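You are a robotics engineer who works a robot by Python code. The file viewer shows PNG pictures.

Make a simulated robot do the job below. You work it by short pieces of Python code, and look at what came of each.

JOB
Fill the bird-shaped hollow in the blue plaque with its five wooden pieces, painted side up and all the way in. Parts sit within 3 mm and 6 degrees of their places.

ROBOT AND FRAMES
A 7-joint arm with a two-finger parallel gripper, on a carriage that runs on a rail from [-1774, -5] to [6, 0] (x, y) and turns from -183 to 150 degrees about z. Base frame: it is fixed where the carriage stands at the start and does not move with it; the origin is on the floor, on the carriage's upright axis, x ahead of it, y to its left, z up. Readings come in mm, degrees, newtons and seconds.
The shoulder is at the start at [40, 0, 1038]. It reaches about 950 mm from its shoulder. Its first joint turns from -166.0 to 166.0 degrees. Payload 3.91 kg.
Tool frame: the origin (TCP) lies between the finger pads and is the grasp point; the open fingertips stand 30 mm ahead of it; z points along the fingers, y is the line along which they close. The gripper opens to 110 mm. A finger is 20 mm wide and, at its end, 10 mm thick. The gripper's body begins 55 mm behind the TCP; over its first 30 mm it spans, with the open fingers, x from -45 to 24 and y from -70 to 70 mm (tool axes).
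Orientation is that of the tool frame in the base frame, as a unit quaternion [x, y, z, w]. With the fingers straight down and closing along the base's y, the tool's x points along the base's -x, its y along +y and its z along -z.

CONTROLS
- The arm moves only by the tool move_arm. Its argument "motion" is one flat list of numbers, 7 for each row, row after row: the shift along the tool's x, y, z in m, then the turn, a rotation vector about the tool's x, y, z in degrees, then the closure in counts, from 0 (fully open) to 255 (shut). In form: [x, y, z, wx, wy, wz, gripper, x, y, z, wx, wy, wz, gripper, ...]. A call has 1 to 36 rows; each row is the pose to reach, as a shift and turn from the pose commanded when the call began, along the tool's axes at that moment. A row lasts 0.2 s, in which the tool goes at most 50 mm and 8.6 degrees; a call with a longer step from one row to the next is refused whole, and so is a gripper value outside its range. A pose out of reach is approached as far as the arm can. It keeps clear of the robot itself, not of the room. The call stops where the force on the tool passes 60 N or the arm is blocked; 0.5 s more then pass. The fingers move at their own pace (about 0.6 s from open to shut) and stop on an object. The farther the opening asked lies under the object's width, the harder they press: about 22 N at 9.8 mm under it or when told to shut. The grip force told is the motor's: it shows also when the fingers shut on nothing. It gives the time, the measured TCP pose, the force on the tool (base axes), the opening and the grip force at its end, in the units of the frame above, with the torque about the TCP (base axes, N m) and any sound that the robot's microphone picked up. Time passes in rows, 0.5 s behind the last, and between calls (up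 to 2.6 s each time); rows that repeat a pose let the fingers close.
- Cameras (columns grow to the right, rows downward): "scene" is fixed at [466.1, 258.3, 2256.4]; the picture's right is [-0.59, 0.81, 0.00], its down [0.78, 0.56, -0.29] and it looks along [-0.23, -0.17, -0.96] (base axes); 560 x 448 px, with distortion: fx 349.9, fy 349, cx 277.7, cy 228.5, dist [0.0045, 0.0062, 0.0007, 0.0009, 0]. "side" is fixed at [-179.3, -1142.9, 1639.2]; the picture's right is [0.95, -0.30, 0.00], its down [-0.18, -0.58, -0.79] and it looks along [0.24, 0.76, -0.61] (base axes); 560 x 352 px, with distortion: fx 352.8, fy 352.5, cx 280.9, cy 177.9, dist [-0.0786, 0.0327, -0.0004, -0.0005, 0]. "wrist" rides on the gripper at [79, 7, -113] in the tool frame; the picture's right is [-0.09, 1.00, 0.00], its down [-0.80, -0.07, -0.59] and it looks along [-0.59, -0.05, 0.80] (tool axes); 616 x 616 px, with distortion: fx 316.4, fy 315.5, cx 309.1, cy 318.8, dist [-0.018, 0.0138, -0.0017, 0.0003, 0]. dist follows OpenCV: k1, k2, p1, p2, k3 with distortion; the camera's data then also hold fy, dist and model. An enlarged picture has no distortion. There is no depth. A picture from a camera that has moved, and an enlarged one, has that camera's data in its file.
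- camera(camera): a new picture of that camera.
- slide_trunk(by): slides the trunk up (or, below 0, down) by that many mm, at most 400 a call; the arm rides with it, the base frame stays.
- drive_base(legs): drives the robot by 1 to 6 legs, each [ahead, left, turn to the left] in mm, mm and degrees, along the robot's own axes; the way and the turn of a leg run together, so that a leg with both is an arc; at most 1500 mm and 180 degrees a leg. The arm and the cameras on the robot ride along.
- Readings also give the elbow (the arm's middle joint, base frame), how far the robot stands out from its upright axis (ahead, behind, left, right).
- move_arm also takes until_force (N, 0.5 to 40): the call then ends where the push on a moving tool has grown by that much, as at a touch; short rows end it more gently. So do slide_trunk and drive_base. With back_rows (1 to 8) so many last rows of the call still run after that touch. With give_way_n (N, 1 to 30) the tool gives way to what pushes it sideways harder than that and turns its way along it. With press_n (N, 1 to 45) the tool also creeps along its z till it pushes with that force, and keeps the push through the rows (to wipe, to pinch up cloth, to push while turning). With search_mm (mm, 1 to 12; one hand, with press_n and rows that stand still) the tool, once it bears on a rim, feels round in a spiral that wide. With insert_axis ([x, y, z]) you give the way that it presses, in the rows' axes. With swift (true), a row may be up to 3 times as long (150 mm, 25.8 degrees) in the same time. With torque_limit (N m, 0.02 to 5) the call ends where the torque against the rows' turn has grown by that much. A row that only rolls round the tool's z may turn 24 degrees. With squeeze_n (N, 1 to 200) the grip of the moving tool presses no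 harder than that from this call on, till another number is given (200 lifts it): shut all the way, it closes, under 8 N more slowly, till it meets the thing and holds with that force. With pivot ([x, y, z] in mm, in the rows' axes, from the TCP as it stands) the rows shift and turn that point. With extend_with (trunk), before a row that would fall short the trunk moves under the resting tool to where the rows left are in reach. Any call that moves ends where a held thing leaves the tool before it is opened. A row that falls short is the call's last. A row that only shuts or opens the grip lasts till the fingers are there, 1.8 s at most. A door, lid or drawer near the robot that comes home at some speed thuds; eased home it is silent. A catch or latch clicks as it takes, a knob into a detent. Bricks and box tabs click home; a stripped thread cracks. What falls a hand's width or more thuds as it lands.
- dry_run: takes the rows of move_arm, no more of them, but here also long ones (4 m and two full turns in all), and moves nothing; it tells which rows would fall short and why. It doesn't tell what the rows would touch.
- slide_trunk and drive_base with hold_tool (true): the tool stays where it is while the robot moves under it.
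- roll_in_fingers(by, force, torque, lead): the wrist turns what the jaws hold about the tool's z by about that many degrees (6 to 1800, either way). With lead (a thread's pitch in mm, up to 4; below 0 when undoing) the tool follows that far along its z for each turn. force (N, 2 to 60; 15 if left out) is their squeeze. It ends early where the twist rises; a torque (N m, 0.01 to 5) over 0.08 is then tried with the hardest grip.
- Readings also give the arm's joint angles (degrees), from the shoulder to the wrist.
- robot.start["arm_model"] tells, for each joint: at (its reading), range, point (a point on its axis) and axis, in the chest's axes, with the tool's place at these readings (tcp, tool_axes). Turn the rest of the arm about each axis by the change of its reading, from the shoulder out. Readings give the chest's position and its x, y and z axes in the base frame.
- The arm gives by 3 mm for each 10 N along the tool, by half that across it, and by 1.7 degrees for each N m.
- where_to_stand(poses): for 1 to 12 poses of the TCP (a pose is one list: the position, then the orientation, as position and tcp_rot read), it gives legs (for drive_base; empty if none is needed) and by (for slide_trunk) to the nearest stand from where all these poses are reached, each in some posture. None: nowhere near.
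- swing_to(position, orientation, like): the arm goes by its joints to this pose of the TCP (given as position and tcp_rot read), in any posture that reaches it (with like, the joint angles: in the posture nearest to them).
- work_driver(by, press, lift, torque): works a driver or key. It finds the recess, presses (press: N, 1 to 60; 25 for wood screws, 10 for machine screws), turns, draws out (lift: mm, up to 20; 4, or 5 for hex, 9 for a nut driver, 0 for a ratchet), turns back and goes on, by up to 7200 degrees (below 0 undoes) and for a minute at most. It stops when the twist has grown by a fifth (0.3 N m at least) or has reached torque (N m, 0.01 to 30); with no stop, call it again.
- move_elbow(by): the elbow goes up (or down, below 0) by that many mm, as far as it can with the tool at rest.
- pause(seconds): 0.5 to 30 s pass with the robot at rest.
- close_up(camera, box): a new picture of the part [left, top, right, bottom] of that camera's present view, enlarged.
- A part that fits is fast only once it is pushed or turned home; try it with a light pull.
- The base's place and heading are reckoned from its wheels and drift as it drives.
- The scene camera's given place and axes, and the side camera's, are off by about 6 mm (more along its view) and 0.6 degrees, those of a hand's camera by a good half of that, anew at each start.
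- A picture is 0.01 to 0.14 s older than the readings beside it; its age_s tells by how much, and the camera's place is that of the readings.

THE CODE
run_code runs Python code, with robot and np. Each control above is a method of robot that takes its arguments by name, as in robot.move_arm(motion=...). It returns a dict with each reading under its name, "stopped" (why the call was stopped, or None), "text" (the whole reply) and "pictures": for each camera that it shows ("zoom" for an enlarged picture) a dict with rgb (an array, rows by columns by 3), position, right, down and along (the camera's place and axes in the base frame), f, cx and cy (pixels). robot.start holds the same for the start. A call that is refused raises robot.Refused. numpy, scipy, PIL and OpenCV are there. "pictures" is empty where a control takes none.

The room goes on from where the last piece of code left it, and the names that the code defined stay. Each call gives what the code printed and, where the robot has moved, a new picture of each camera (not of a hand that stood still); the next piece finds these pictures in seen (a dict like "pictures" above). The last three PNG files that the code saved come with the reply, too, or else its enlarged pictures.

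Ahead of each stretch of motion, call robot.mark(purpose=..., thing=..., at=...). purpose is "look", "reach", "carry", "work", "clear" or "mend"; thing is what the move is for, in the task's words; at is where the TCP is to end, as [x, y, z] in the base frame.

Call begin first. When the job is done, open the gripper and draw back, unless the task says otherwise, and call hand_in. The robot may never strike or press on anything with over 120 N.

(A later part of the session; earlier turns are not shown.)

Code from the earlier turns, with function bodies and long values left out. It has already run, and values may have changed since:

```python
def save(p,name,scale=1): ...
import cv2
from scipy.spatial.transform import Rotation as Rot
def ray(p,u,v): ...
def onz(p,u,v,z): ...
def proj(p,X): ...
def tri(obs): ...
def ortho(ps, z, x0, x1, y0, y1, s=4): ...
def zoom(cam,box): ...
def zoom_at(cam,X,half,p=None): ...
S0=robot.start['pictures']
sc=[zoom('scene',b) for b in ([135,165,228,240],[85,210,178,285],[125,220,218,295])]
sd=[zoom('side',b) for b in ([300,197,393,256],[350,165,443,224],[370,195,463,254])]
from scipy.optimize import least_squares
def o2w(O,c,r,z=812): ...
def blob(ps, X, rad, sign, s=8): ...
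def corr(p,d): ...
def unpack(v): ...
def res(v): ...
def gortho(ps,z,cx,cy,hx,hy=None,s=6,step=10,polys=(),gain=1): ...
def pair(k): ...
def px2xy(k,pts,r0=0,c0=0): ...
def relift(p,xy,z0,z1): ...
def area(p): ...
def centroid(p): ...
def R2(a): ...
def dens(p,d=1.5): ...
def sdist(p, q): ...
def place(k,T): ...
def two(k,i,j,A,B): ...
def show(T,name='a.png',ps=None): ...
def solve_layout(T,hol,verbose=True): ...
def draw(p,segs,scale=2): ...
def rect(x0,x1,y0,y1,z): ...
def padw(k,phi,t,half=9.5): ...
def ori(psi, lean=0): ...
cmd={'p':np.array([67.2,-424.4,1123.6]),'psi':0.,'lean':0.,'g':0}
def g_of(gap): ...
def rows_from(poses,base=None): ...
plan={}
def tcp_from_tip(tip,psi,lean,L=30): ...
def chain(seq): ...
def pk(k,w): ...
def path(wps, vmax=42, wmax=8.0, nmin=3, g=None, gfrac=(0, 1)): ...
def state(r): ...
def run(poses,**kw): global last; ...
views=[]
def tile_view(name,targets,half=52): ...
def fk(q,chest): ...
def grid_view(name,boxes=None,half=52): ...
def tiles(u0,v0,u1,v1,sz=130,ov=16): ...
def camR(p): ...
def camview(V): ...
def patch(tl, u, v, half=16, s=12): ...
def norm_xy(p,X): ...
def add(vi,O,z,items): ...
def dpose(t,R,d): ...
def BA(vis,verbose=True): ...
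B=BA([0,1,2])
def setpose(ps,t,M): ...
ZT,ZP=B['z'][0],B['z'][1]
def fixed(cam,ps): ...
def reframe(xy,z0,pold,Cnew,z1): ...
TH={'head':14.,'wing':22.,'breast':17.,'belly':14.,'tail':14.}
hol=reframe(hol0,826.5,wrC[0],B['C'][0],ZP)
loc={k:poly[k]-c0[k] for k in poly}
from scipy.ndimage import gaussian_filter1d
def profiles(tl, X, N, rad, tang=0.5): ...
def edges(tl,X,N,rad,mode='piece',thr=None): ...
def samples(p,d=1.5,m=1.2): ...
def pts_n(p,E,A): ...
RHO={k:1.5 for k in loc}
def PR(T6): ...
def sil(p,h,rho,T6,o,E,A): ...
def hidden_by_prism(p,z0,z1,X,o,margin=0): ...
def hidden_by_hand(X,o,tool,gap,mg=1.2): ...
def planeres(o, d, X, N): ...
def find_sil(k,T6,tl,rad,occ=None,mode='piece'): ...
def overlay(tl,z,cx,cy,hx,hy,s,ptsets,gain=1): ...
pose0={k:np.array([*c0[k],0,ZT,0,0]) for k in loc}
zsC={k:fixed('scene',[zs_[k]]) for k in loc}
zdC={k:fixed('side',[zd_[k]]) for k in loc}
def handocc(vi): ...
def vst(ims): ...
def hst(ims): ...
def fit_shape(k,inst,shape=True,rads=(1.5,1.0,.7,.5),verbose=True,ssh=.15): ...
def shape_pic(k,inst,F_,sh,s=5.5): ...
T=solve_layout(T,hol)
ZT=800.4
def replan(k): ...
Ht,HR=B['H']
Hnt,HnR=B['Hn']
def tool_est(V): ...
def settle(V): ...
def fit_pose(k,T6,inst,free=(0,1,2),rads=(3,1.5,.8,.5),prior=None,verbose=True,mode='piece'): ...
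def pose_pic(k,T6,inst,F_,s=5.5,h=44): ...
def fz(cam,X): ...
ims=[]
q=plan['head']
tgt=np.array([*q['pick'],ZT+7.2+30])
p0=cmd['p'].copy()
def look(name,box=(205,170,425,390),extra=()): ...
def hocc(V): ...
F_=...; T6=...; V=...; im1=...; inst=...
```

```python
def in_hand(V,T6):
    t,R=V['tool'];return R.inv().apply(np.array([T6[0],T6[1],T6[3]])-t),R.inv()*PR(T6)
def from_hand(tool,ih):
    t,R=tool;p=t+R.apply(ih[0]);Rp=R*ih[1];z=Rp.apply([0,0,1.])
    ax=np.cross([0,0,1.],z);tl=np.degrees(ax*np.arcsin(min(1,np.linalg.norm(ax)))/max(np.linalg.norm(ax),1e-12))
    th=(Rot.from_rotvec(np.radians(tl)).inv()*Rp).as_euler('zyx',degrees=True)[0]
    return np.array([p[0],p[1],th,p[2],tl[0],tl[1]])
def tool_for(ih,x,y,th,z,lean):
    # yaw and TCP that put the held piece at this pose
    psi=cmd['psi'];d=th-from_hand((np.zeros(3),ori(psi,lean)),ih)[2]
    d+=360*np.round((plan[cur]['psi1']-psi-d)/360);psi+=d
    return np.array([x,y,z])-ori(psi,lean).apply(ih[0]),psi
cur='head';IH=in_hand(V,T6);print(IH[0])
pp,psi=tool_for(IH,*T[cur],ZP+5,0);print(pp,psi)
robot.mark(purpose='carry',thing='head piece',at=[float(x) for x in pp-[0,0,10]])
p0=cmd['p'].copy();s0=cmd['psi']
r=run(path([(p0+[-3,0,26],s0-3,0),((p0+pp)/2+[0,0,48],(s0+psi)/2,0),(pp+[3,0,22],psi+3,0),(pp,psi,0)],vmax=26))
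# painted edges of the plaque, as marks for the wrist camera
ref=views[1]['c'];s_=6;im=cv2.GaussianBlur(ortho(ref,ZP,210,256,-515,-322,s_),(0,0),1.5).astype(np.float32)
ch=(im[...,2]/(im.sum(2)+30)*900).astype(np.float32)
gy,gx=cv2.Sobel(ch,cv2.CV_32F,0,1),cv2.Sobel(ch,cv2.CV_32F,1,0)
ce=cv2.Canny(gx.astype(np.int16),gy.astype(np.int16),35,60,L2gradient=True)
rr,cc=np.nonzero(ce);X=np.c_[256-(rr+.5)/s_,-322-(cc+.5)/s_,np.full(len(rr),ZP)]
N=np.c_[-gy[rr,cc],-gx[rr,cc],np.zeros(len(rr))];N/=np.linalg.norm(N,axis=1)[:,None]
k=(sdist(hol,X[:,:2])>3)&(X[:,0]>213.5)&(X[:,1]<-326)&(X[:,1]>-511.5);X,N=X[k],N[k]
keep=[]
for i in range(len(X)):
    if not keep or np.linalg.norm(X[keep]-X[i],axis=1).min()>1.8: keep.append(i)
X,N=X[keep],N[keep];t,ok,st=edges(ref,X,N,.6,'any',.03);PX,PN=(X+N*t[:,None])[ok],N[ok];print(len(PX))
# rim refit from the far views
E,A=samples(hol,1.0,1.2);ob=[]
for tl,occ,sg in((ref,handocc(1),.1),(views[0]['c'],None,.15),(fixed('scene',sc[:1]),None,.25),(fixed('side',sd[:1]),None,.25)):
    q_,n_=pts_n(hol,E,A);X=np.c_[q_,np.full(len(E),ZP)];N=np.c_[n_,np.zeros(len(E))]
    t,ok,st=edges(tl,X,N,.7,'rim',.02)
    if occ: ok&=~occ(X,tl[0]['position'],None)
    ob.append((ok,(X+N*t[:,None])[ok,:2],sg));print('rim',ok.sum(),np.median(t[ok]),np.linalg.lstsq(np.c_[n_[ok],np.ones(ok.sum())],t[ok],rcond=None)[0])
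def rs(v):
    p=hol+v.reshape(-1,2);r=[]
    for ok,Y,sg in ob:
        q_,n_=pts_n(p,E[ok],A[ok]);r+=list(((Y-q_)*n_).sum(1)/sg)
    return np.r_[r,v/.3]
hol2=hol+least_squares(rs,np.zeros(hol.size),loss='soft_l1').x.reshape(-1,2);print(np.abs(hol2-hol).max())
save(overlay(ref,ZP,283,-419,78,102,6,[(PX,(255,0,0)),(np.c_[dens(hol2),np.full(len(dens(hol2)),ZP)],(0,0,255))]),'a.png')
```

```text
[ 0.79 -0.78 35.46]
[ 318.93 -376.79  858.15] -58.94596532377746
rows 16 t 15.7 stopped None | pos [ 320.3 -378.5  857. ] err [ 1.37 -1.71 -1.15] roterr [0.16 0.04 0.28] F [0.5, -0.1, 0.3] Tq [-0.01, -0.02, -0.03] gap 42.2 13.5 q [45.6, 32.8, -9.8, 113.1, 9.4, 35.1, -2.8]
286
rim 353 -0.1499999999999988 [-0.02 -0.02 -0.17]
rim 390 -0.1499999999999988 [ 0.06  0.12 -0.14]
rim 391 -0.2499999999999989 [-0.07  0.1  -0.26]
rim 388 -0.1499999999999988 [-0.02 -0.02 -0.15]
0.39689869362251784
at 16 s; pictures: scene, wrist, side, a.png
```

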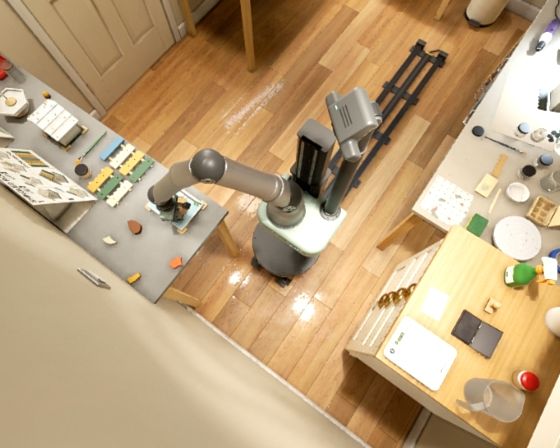

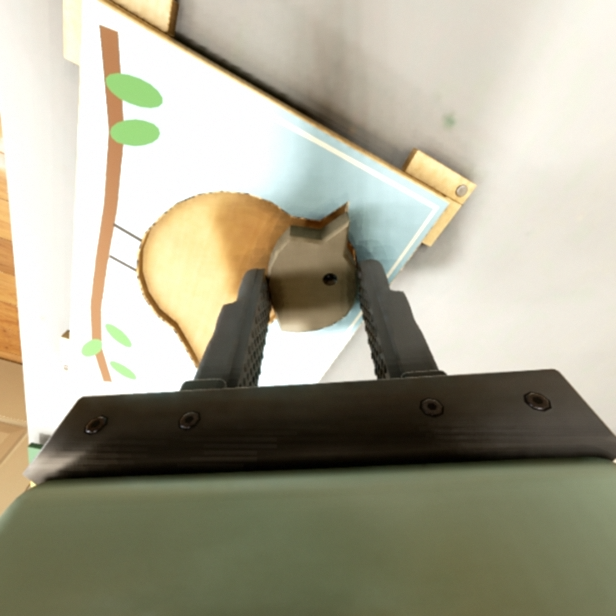

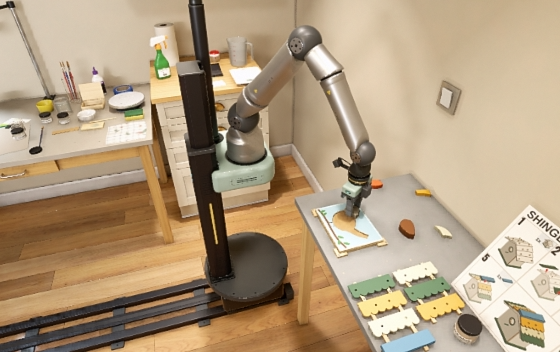

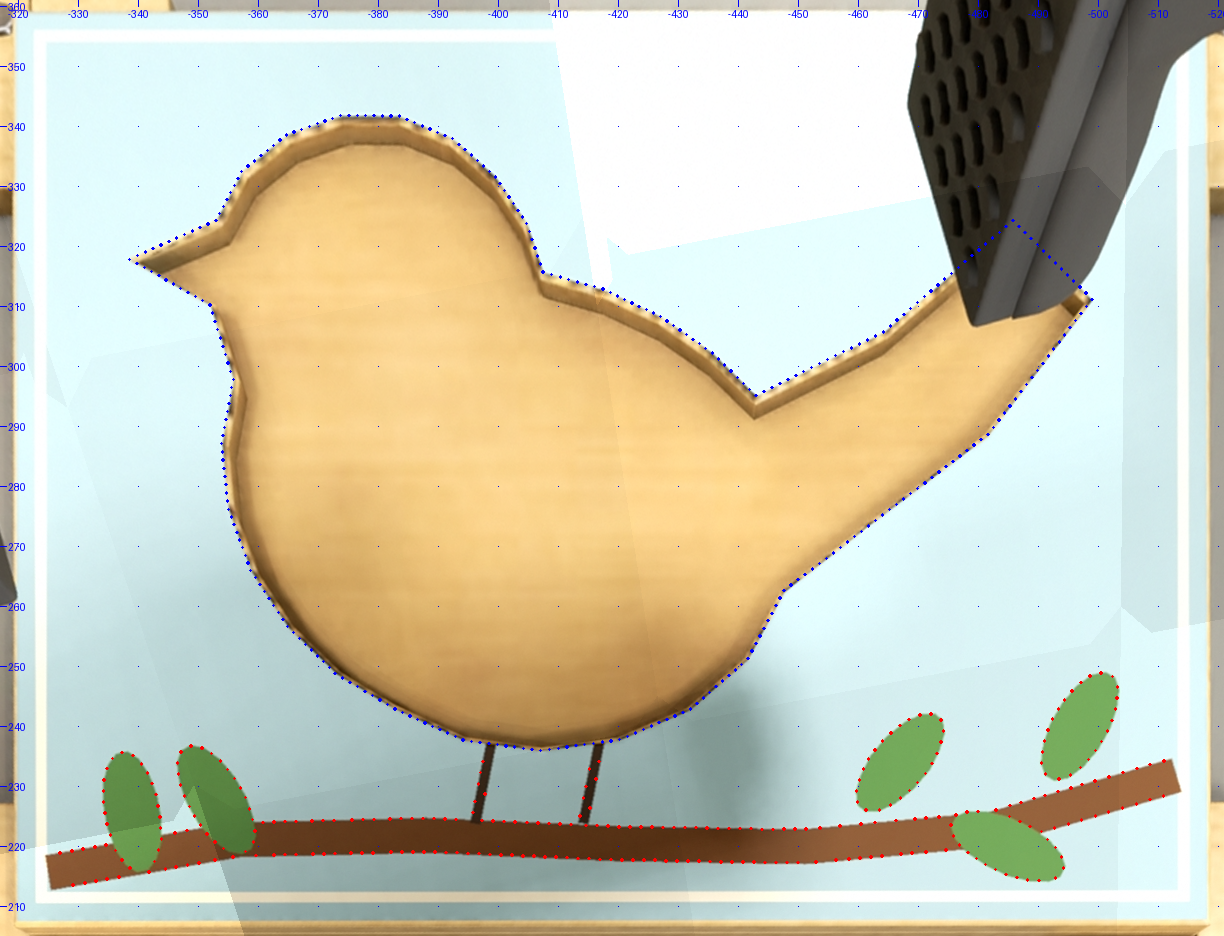

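```python
hol=hol2;T=solve_layout(T,hol)
def ridge(tl,X,N,rad):
    t,c,ok,sc_=profiles(tl,X,N,rad+1.6);f=c[...,0]/(c[...,2]+10)
    g=gaussian_filter1d(f,5,axis=1,order=1)*20;w=19
    sc2=np.minimum(np.roll(g,w,1),-np.roll(g,-w,1));sm=np.roll(g,w,1)-np.roll(g,-w,1)
    i=(sm*(np.abs(t)<=rad)).argmax(1);ar=np.arange(len(X))
    return t[i],ok&(sc2[ar,i]>.05)&(np.abs(t[i])<rad-.05),sc2[ar,i]
cn=np.array([B['P'][k][:2] for k in('wTL','wTR','wBR','wBL')]);E,A=samples(cn,3,4);ob=[]
for tl,occ in((ref,handocc(1)),(views[0]['c'],None),(views[2]['c'],handocc(2)),(fixed('scene',sc[:1]),None),(fixed('side',sd[:1]),None)):
    q_,n_=pts_n(cn,E,A);X=np.c_[q_,np.full(len(E),ZP)];N=np.c_[n_,np.zeros(len(E))];t,ok,st=ridge(tl,X,N,1)
    if occ: ok&=~occ(X,tl[0]['position'],None)
    ob.append((ok,(X+N*t[:,None])[ok,:2]));print(ok.sum(),[np.round(np.median(t[ok&(E==e)]),2) if (ok&(E==e)).any() else None for e in range(4)])
def rs(v):
    r=[]
    for (ok,Y),sg in zip(ob,(.08,.12,.15,.25,.25)):
        q_,n_=pts_n(cn+v.reshape(4,2),E[ok],A[ok]);r+=list(((Y-q_)*n_).sum(1)/sg)
    return np.array(r)
cn=cn+least_squares(rs,np.zeros(8),loss='soft_l1').x.reshape(4,2);print(cn,np.linalg.norm(cn-np.roll(cn,1,0),axis=1))
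def flat(p,d,m):
    q_,n_=pts_n(p,*samples(p,d,m));return np.c_[q_,np.full(len(q_),ZP)],np.c_[n_,np.zeros(len(q_))]
WX,WN=flat(cn,2.5,4);RX,RN=flat(hol,1.3,1.0)
placed={}
def prism(k,T6): return loc[k]@R2(T6[2]).T+T6[:2],T6[3],T6[3]+TH[k]
def localise(V,held=None,rads=(3,1.5,.8,.5),verbose=True):
    t0,R0=tool_est(V);t,R=t0,R0;d=np.zeros(6)
    for rad in rads:
        o=t+R.apply(Ht);M=(R*HR).as_matrix();tl=setpose(V['z'],o,M);ob=[]
        pr=[prism(k,x) for k,x in placed.items()]+([prism(held[0],from_hand((t,R),held[1]))] if held else [])
        for X,N,md in((PX,PN,'any'),(RX,RN,'rim'),(WX,WN,'ridge')):
            k=~hidden_by_hand(X,o,(t,R),V['r']['finger_gap'],1.5)&(((X-o)@M)[:,2]>50)
            for p_,z0,z1 in pr: k&=~hidden_by_prism(p_,max(z0,ZP),z1,X,o,.6 if rad<1 else 1.5)
            X,N=X[k],N[k]
            if not len(X): continue
            tt,ok,st=ridge(tl,X,N,rad) if md=='ridge' else edges(tl,X,N,min(rad,1.5) if md=='any' else rad,md,.03)
            ob.append((X[ok],N[ok],((X+N*tt[:,None]-o)@M)[ok]))
        X,N,C=[np.concatenate(a) for a in zip(*ob)];wt=1/(.07*np.maximum(1,C[:,2]/150))
        def rs(d):
            t,R=dpose(t0,R0,d);e=planeres(t+R.apply(Ht),C@(R*HR).as_matrix().T,X,N)*wt
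            return np.r_[np.sign(e)*np.sqrt(np.log1p(e*e) if rad<1 else 2*(np.sqrt(1+e*e)-1))*.6,d[:3]/.9,d[3:]/.18]
        s=least_squares(rs,d);d=s.x;t,R=dpose(t0,R0,d)
    V['tool']=(t,R);V['c']=setpose(V['z'],t+R.apply(Ht),(R*HR).as_matrix());V['pts']=(X,V['c'][0]['position']+C@(R*HR).as_matrix().T)
    if verbose: print('loc d',d,'n',[len(a[0]) for a in ob],'med',round(np.median(np.abs(s.fun)),2),'tool',t,'- cmd',t-cmd['p'])
    return V
def allocc(V,k):
    def f(X,o,s):
        h=hidden_by_hand(X,o,V['tool'],V['r']['finger_gap'])
        for j,x in placed.items():
            if j!=k: p_,z0,z1=prism(j,x);h|=hidden_by_prism(p_,z0,z1,X,o,.3)
        a=(ZP-X[:,2])/(o[2]-X[:,2]);h|=(a>0)&(sdist(hol,X[:,:2]+(o[:2]-X[:,:2])*a[:,None])>-1.5)
        return h
    return f
def measure(name,box=(90,60,500,390),rads=(1.5,.8,.5),pic=True):
    V=grid_view(name,tiles(*box,sz=135,ov=20));localise(V,(cur,IH));Tp=from_hand(V['tool'],IH)
    inst=[(V['c'],allocc(V,cur),.08)]
    T6,F_=fit_pose(cur,Tp,inst,free=range(6),rads=rads,prior=np.array([2,2,3,.15,.25,.25]),verbose=False)
    V['T6']=T6;e=T6[:3]-T[cur];e[2]=(e[2]+180)%360-180
    print('piece',T6,'n',len(F_[0]['E']),'slip',T6-Tp);print('OFF PLACE',e,'bottom over rim',round(T6[3]-ZP,2))
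    if pic:
        X=sil(loc[cur],TH[cur],RHO[cur],T6,F_[0]['o'],*samples(loc[cur],.8,.2))[0]
        save(overlay(V['c'],ZP,283,-405,78,90,6.5,[(V['pts'][0],(0,0,255)),(V['pts'][1],(255,0,0)),(X,(0,200,0)),(F_[0]['Y'],(255,0,255))]),'a.png')
    return V,T6,e
V,T6,e=measure('head_over')
# cross-check with the side camera
def side_check(T6,free=(0,1,2)):
    ims=[]
    for cam in('side','scene'):
        tl=fz(cam,[T6[0],T6[1],T6[3]+7]);inst=[(tl,allocc(V,cur),.2)]
        T7,F_=fit_pose(cur,T6,inst,free=free,rads=(.8,.5),verbose=False);print(cam,T7-T6,len(F_[0]['E']))
        ims.append(pose_pic(cur,T6,inst,F_,7))
    save(hst(ims),'b.png')
side_check(T6)
```

```text
gaps [1.17 0.74] rms 0.12941218238403107
173 [np.float64(-0.05), np.float64(0.1), np.float64(0.1), np.float64(-0.0)]
209 [np.float64(0.1), np.float64(0.05), np.float64(0.1), np.float64(0.15)]
48 [np.float64(0.1), None, None, np.float64(-0.0)]
0 [None, None, None, None]
52 [np.float64(-0.0), np.float64(0.25), np.float64(0.2), None]
[[ 355.02 -323.61]
 [ 355.3  -514.07]
 [ 211.69 -514.32]
 [ 211.38 -323.88]] [143.63 190.46 143.62 190.44]
loc d [ 0.05  0.11 -0.02  0.05  0.04 -0.09] n [230, 151, 72] med 0.26 tool [ 319.53 -377.94  857.58] - cmd [ 0.6  -1.15 -0.57]
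piece [ 318.33 -377.42 -103.81  822.11    0.35    0.62] n 77 slip [-0.06  0.1   0.05 -0.01  0.31  0.4 ]
OFF PLACE [ 0.47 -0.97  0.12] bottom over rim 4.43
side [ 0.26  0.27 -0.1   0.    0.    0.  ] 38
scene [-0.09 -0.27  0.67  0.    0.    0.  ] 41
at 16 s; pictures: a.png, b.png
```

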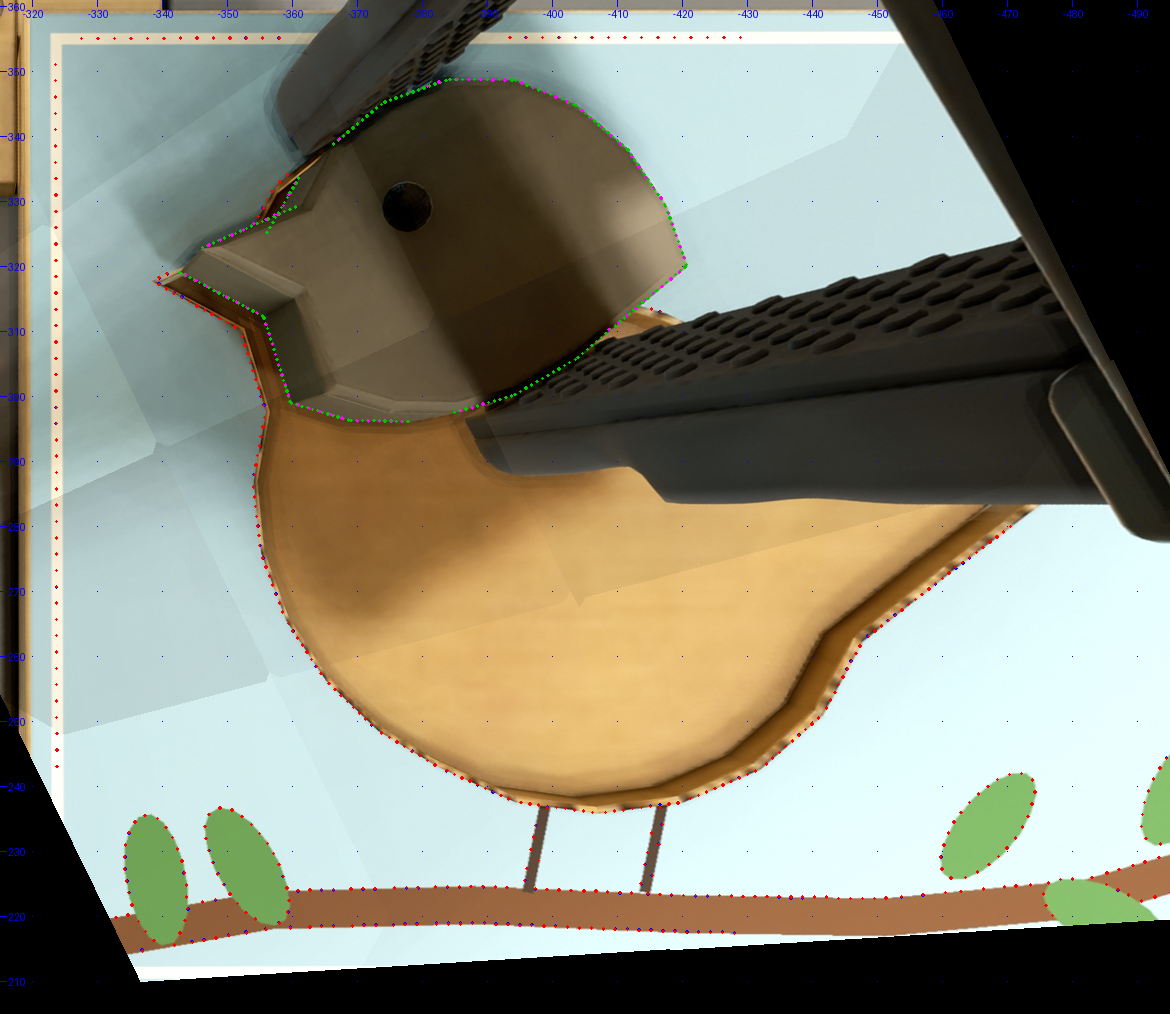

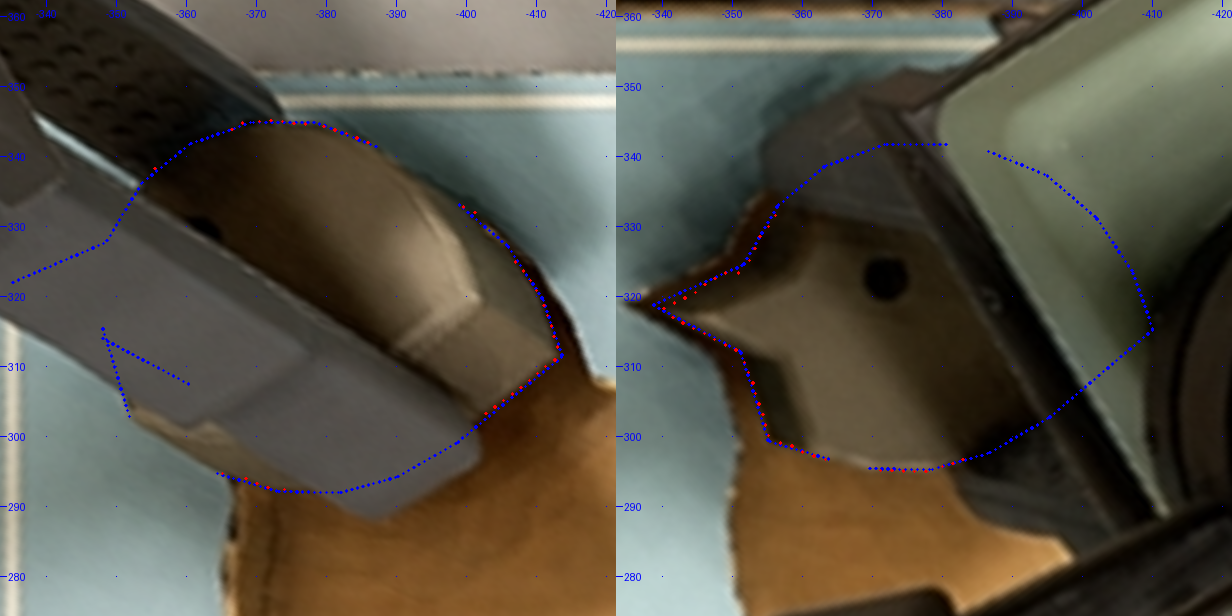

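```python
IH=in_hand(V,T6)
def step_to(T6,goal,z,n=2,**kw):
    # shift the commanded pose so that the held piece goes from T6 to goal (x,y,theta) at bottom height z
    dth=(goal[2]-T6[2]+180)%360-180
    arm=V['tool'][0][:2]-T6[:2];dxy=np.array(goal[:2])-T6[:2]+R2(dth)@arm-arm
    p0=cmd['p'].copy();s0=cmd['psi'];dz=z-T6[3]
    return run([(p0+np.r_[dxy*min(1,(i+1)/max(1,n-1)),dz*(i+1)/n],s0+dth*min(1,(i+1)/max(1,n-1)),cmd['lean'],cmd['g']) for i in range(n)],**kw)
r=step_to(T6,T[cur],ZP+.8)
V,T6,e=measure('head_rim')
```

```text
rows 2 t 16.3 stopped None | pos [ 318.  -376.   855.5] err [-0.46 -0.18  0.97] roterr [ 0.16  0.04 -0.17] F [0.5, -0.2, -0.5] Tq [0.03, -0.03, 0.01] gap 42.2 13.3 q [45.5, 32.9, -9.8, 113.5, 9.6, 34.5, -2.5]
loc d [ 0.17 -0.3  -0.47  0.04  0.05 -0.01] n [225, 137, 72] med 0.27 tool [ 318.18 -376.23  854.89] - cmd [-0.27 -0.41  0.36]
piece [ 316.98 -375.55 -104.28  819.54   -0.2     0.36] n 78 slip [-0.04  0.18 -0.    0.12 -0.51 -0.22]
OFF PLACE [-0.88  0.9  -0.35] bottom over rim 1.85
at 16 s; pictures: scene, wrist, side, a.png
```

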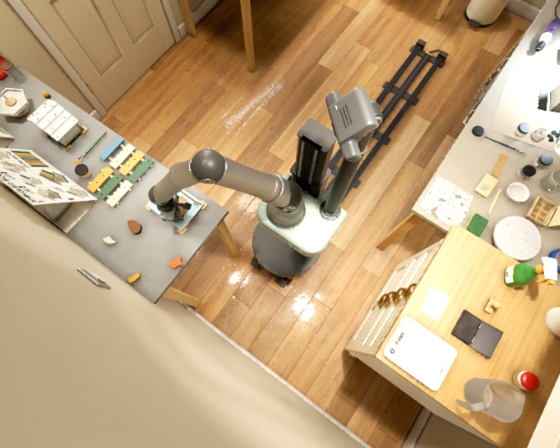

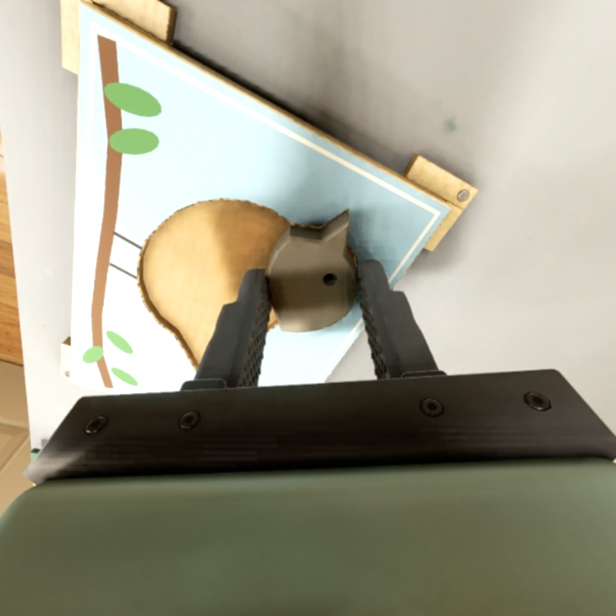

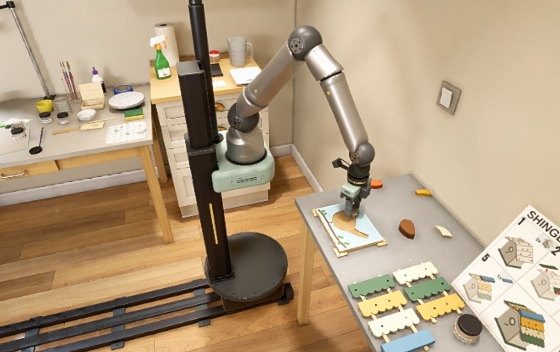

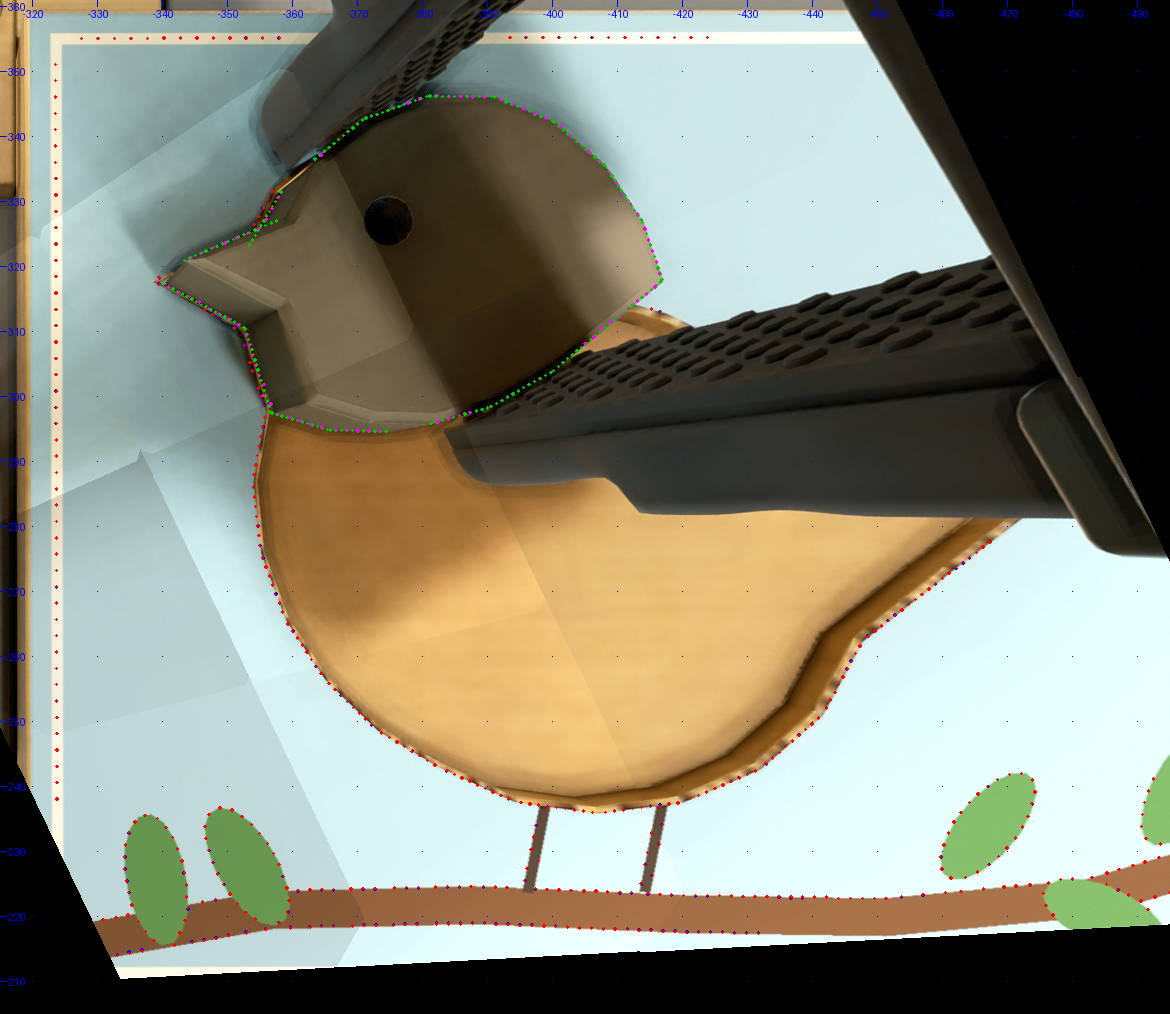

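```python
IH=in_hand(V,T6)
def insert(T6,goal,zend,force=8,dz=1.2,**kw):
    dth=(goal[2]-T6[2]+180)%360-180
    arm=V['tool'][0][:2]-T6[:2];dxy=np.array(goal[:2])-T6[:2]+R2(dth)@arm-arm
    p0=cmd['p'].copy();s0=cmd['psi'];n=int(np.ceil((T6[3]-zend)/dz))
    ps=[(p0+np.r_[dxy,-.3],s0+dth,cmd['lean'],cmd['g'])]+[(p0+np.r_[dxy,-.3+(zend-T6[3]+.3)*(i+1)/n],s0+dth,cmd['lean'],cmd['g']) for i in range(n)]
    return run(ps,until_force=force,**kw)
robot.mark(purpose='carry',thing='head piece',at=[319,-377,848])
r=insert(T6,T[cur],ZP-7.2)
V,T6,e=measure('head_in')
```

```text
rows 9 t 18.9 stopped stopped in row 9: the force on the tool changed by as much as was asked; the commanded pose now lies on the row's line, as far along as the tool got | pos [ 320.  -377.1  848.3] err [ 0.66 -0.38  2.82] roterr [ 0.26 -0.01  0.05] F [0.6, -1.6, 1.5] Tq [-0.02, 0.0, -0.02] gap 42.2 13.5 q [45.7, 33.8, -9.5, 113.4, 9.7, 33.7, -3.1]
clock: 18.9
position: [320.0, -377.1, 848.3]
tcp_rot: [0.49, 0.872, 0.002, -0.001]
contact_force: [0.6, -1.6, 1.5]
ft_torque: [-0.02, 0.0, -0.02]
finger_gap: 42.2
finger_force: 13.5
joint angles: [45.7, 33.8, -9.5, 113.4, 9.7, 33.7, -3.1]
elbow: [205.4, -178.3, 1332.2]
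joints allow a turn about the tool's z of: [220.0, -230.0]
trunk travel left (down, up): [-483.0, 107.0]
robot x, y, heading: [1.1, 0.6, 0.0]
stands out: [380.0, 1985.0, 232.0, 437.0]
chest position: [-0.3, -0.7, 1038.1]
chest axes: [[1.0, 0.0, 0.0], [0.0, 1.0, 0.0], [0.0, 0.0, 1.0]]
stopped in row 9: the force on the tool changed by as much as was asked; the commanded pose now lies on the row's line, as far along as the tool got
loc d [-0.12  0.08 -0.23  0.05  0.13 -0.07] n [140, 145, 66] med 0.03 tool [ 319.34 -376.67  847.83] - cmd [-0.    0.05  2.35]
piece [ 318.17 -376.06 -103.79  812.39    0.1     0.33] n 56 slip [ 0.08 -0.11 -0.01 -0.09  0.25 -0.07]
OFF PLACE [0.32 0.38 0.14] bottom over rim -5.3
at 19 s; pictures: scene, wrist, side, a.png
```

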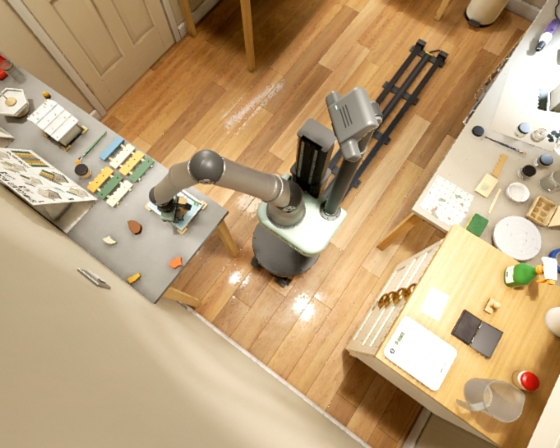

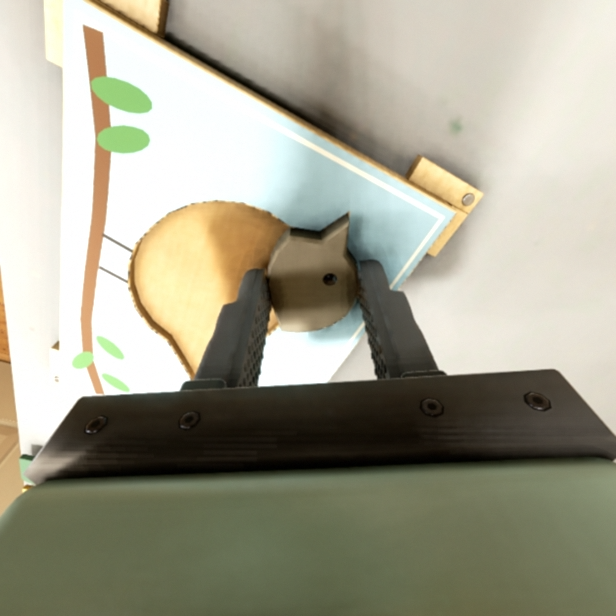

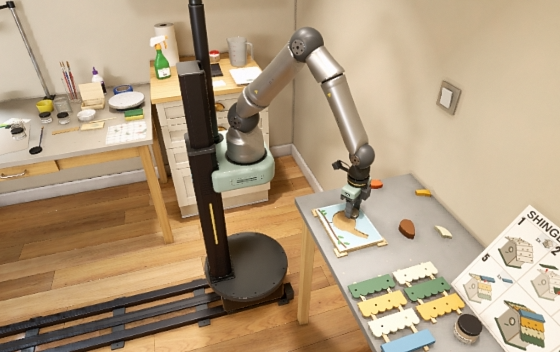

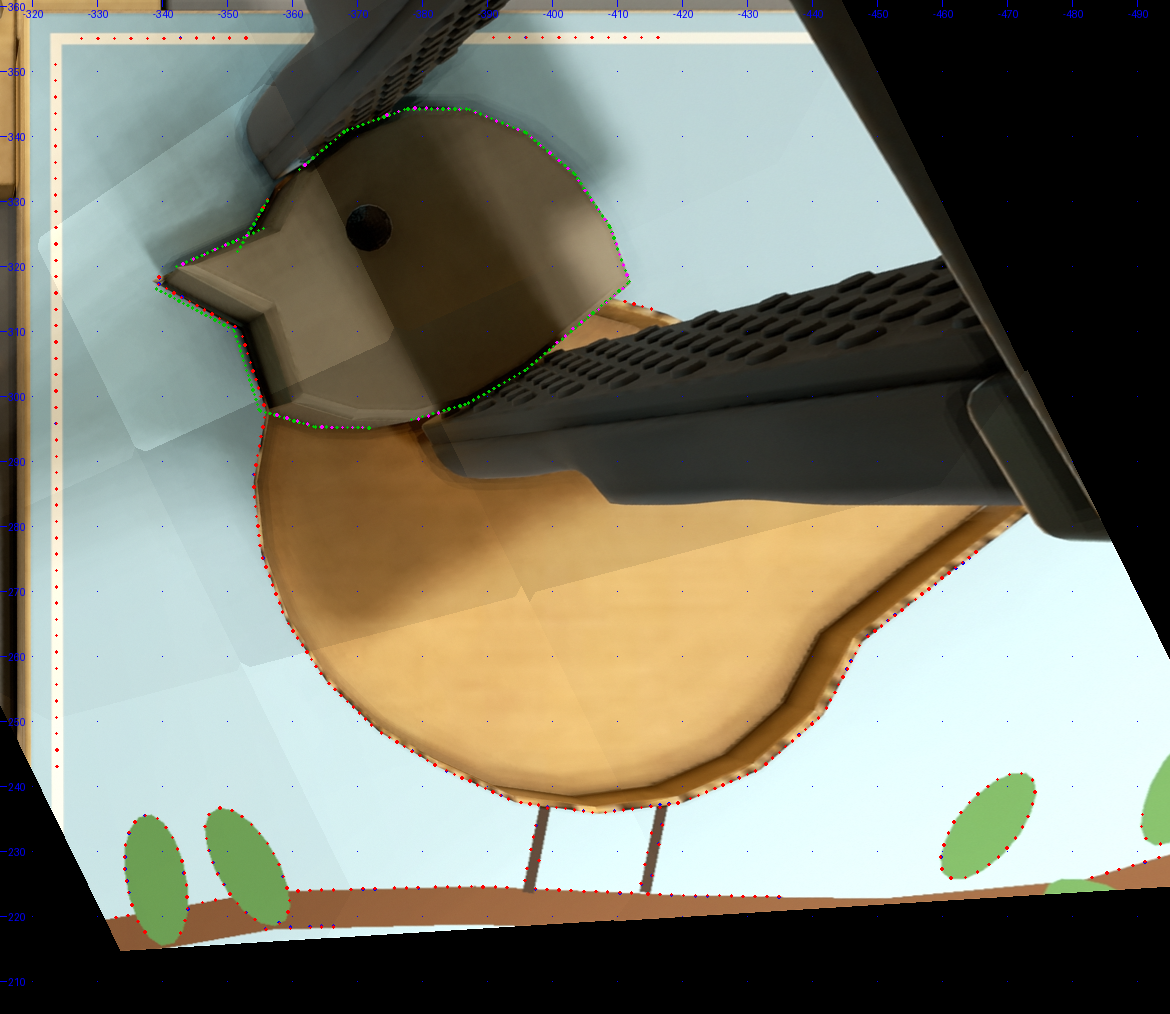

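```python
placed['head']=T6.copy();cmd['p'][2]=V['tool'][0][2]-.3
def release(w):
    robot.mark(purpose='clear',thing=cur+' piece',at=[float(x) for x in cmd['p']+[0,0,25]])
    return run([(cmd['p'],cmd['psi'],cmd['lean'],g_of(w))])
release(50)
cur='breast';replan(cur);q=plan[cur];tgt=np.array([*q['pick'],ZT+7.8+30])
robot.mark(purpose='reach',thing='breast piece',at=[float(x) for x in tgt])
p0=cmd['p'].copy();s0=cmd['psi']
r=run(path([(p0+[0,0,20],s0,0),((p0+tgt)/2+[0,0,48],(s0+q['psi0'])/2,0),(tgt+[-3,-2,34],q['psi0'],0),(tgt+[0,0,20],q['psi0'],0)],vmax=32,g=g_of(56),gfrac=(.3,.9)))
def hover_look(name):
    V=look(name,(190,160,440,390))
    inst=[(V['c'],hocc(V),.08)];T6,F_=fit_pose(cur,pose0[cur],inst,free=(0,1,2,3));print('vs expected',T6-pose0[cur])
    save(pose_pic(cur,T6,inst,F_,9),'a.png');return V,T6,F_
V,T6,F_=hover_look('breast_hover')
def check_placed(cams=('scene','side')):
    tls={'scene':fixed('scene',[zoom('scene',[135,165,228,240])]),'side':fixed('side',[zoom('side',[300,197,393,256])])};ims=[]
    for c in cams:
        sets=[]
        for k in placed:
            Tn=np.r_[T[k],ZP-5.3,0,0];X,N,s=sil(loc[k],TH[k],RHO[k],Tn,tls[c][0]['position'],*samples(loc[k],1.5,.2));sets.append((X[s>0],(0,0,255)))
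        ims.append(overlay(tls[c],ZP+8,290,-419,64,90,4.2,sets))
    save(hst(ims),'b.png');return tls
check_placed();
```

```text
rows 1 t 19.4 stopped None | pos [ 318.1 -376.4  847.2] err [-1.24  0.32 -0.33] roterr [ 0.26 -0.01  0.05] F [0.4, 0.4, 0.6] Tq [0.01, 0.0, 0.03] gap 50.2 0.0 q [45.9, 33.8, -9.5, 113.4, 9.7, 33.7, -3.2]
breast {'w': np.float64(36.69525360926287), 'gl': array([ 1.77, -0.97]), 'place': array([ 271.55, -377.77]), 'pick': array([ 481.68, -250.71]), 'psi1': -156, 'psi0': np.float64(-22.002431657959022), 'lean': 0} [-7.5 -2.6] [-9.3  9.3]
rows 10 t 21.9 stopped None | pos [ 481.5 -252.7  859.8] err [-0.18 -1.99  1.6 ] roterr [ 0.22 -0.04  0.21] F [1.3, -0.1, 0.6] Tq [0.0, -0.02, -0.02] gap 55.6 0.0 q [29.4, 36.1, -0.6, 105.3, 0.8, 38.7, -8.7]
tool est [ 481.41 -252.31  859.19] - cmd [-0.27 -1.6   0.99]
breast pose [ 479.59 -249.62   -0.07  800.69    0.      0.  ] n [86] med 1.07
vs expected [-0.32  0.13 -0.23  0.28  0.    0.  ]
at 22 s; pictures: scene, wrist, side, a.png, b.png
```

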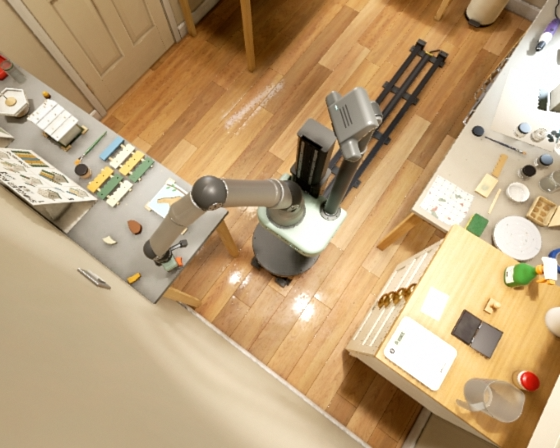

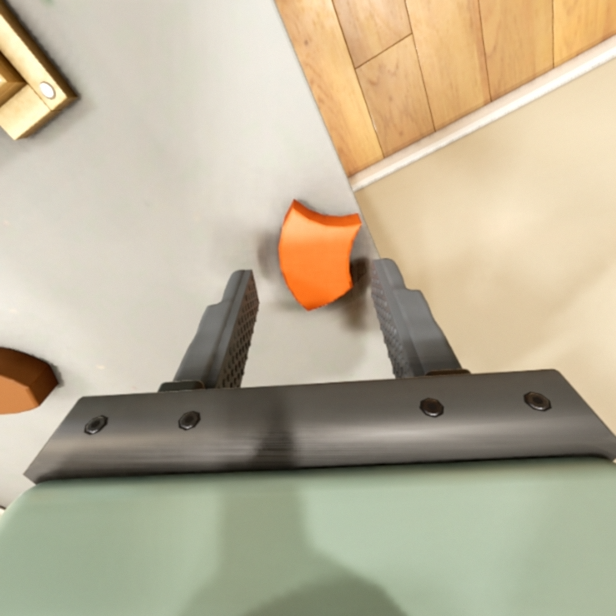

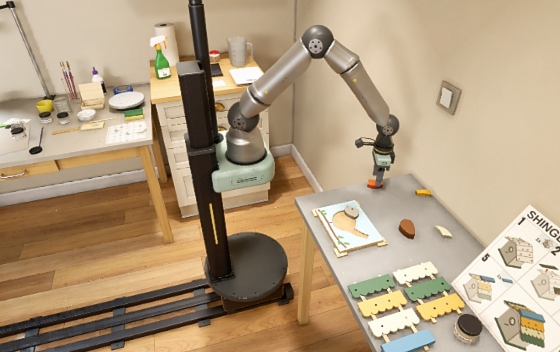

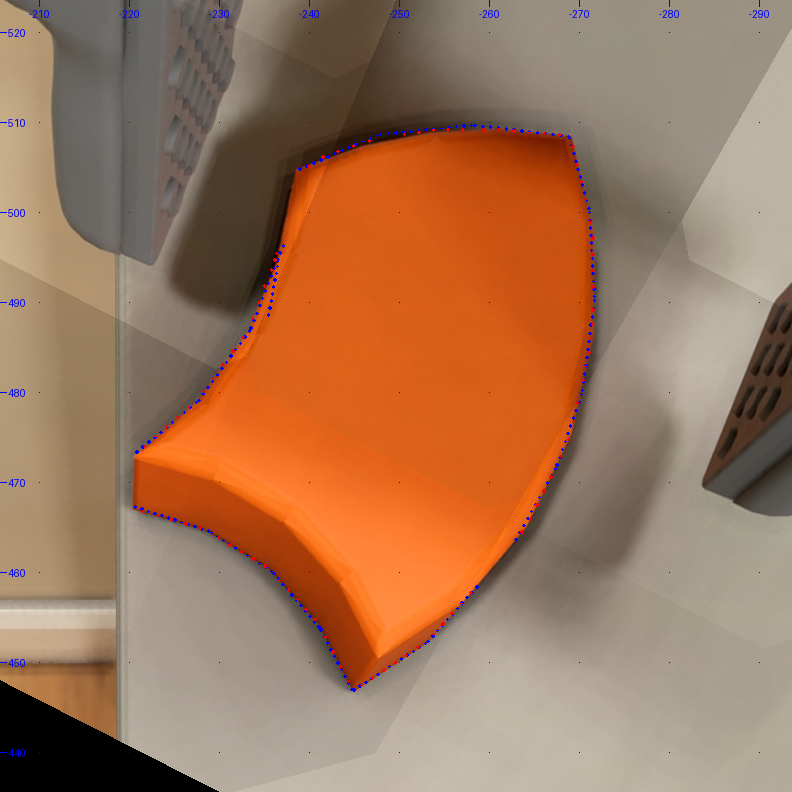

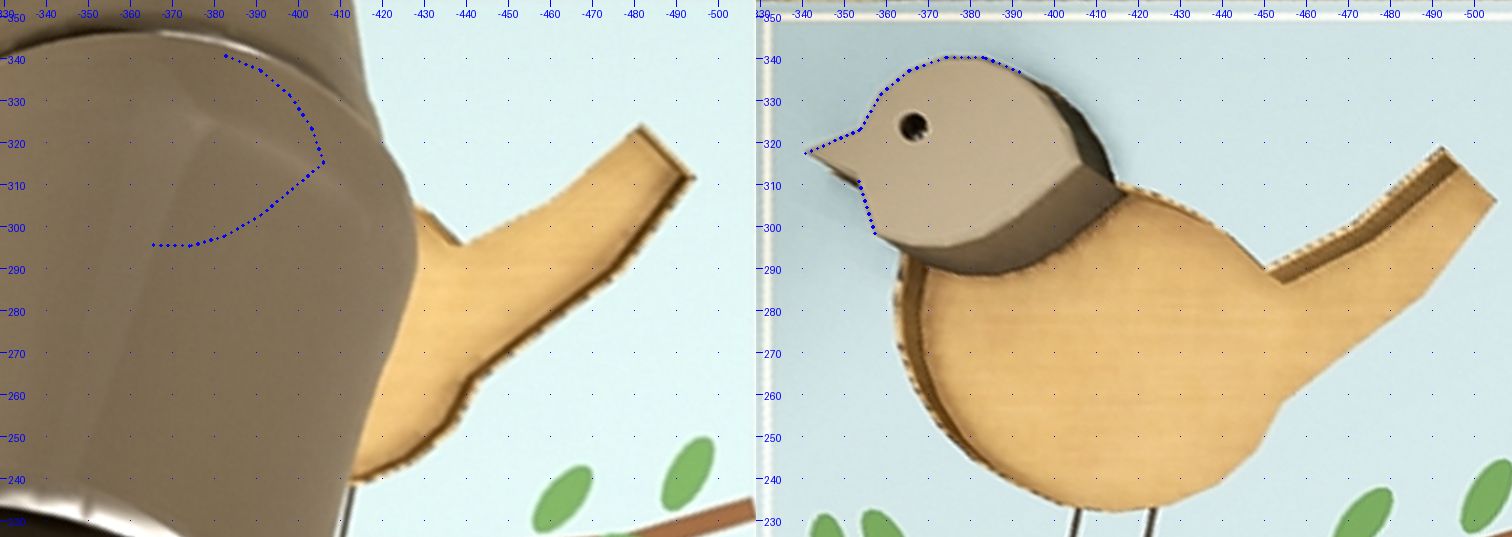

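```python
def descend_and_grip(tgt,wopen,Vh):
    q=plan[cur]
    r=run(path([(tgt,q['psi0'],q['lean'])],vmax=10,g=g_of(wopen)),until_force=6)
    V=look(cur+'_open',(190,160,440,390));inst=[(V['c'],hocc(V),.08)]
    T6,F_=fit_pose(cur,pose0[cur],inst,free=(0,1,2,3));d=T6-pose0[cur]
    tip=V['tool'][0]+V['tool'][1].apply([0,0,30]);print('vs expected',d,'tips above piece bottom',tip[2]-T6[3],'tip vs grip point',tip[:2]-T6[:2]-R2(T6[2])@q['gl'])
    if r['stopped'] or np.abs(d[:3]).max()>2.5 or len(F_[0]['E'])<45:
        save(pose_pic(cur,T6,inst,F_,8),'a.png');return None,V,T6
    # refine the outline with both close views
    ins=[(W['c'],hocc(W),.08) for W in(Vh,V)]+[(zsC[cur],None,.2),(zdC[cur],None,.25)]
    fit_shape(cur,ins,ssh=.5)
    T6,F_=fit_pose(cur,T6,inst,free=(0,1,2,3),rads=(.8,.5));im1=pose_pic(cur,T6,inst,F_,7)
    r=run([(cmd['p'],cmd['psi'],cmd['lean'],255)]*2,squeeze_n=15)
    V=look(cur+'_closed',(190,160,440,390));inst=[(V['c'],hocc(V),.08)];T6,F_=fit_pose(cur,T6,inst,free=(0,1,2,3))
    save(hst([im1,pose_pic(cur,T6,inst,F_,7)]),'a.png')
    return in_hand(V,T6),V,T6
IH,V,T6=descend_and_grip(tgt,50,V);print(IH and IH[0])
```

```text
rows 4 t 23.8 stopped None | pos [ 481.1 -251.1  838.1] err [-0.58 -0.39 -0.1 ] roterr [ 0.2  -0.16  0.1 ] F [-0.3, -1.0, 0.0] Tq [-0.03, -0.01, -0.02] gap 50.1 0.0 q [29.2, 38.5, -0.6, 105.5, 0.9, 36.0, -8.5]
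tool est [ 482.02 -251.22  837.67] - cmd [ 0.34 -0.5  -0.53]
breast pose [ 479.53 -250.06   -0.12  801.29    0.      0.  ] n [87] med 1.06
vs expected [-0.38 -0.31 -0.28  0.88  0.    0.  ] tips above piece bottom 6.3839136050902425 tip vs grip point [ 0.78 -0.08]
breast h 16.65 rho 1.5 pose [ 479.33 -249.84   -0.24  801.56    0.      0.  ] shifts [-0.14  0.5   0.04 -0.04  0.55  0.48 -0.45 -0.94] n [89, 89, 91, 80] med 0.4204002400022168 area -1626.4923646481338
breast pose [ 479.23 -249.81   -0.28  801.84    0.      0.  ] n [90] med 0.13
rows 2 t 24.7 stopped None | pos [ 481.  -251.1  838.1] err [-0.68 -0.39 -0.1 ] roterr [ 0.2  -0.16  0.1 ] F [0.5, -0.1, -0.3] Tq [0.0, 0.01, 0.03] gap 36.1 13.7 q [29.2, 38.5, -0.6, 105.5, 0.9, 36.0, -8.5]
tool est [ 481.98 -251.22  837.67] - cmd [ 0.3  -0.5  -0.53]
breast pose [ 479.25 -249.87   -0.56  801.78    0.      0.  ] n [77] med 0.09
[ 3.04  0.09 35.89]
at 25 s; pictures: scene, wrist, side, a.png
```

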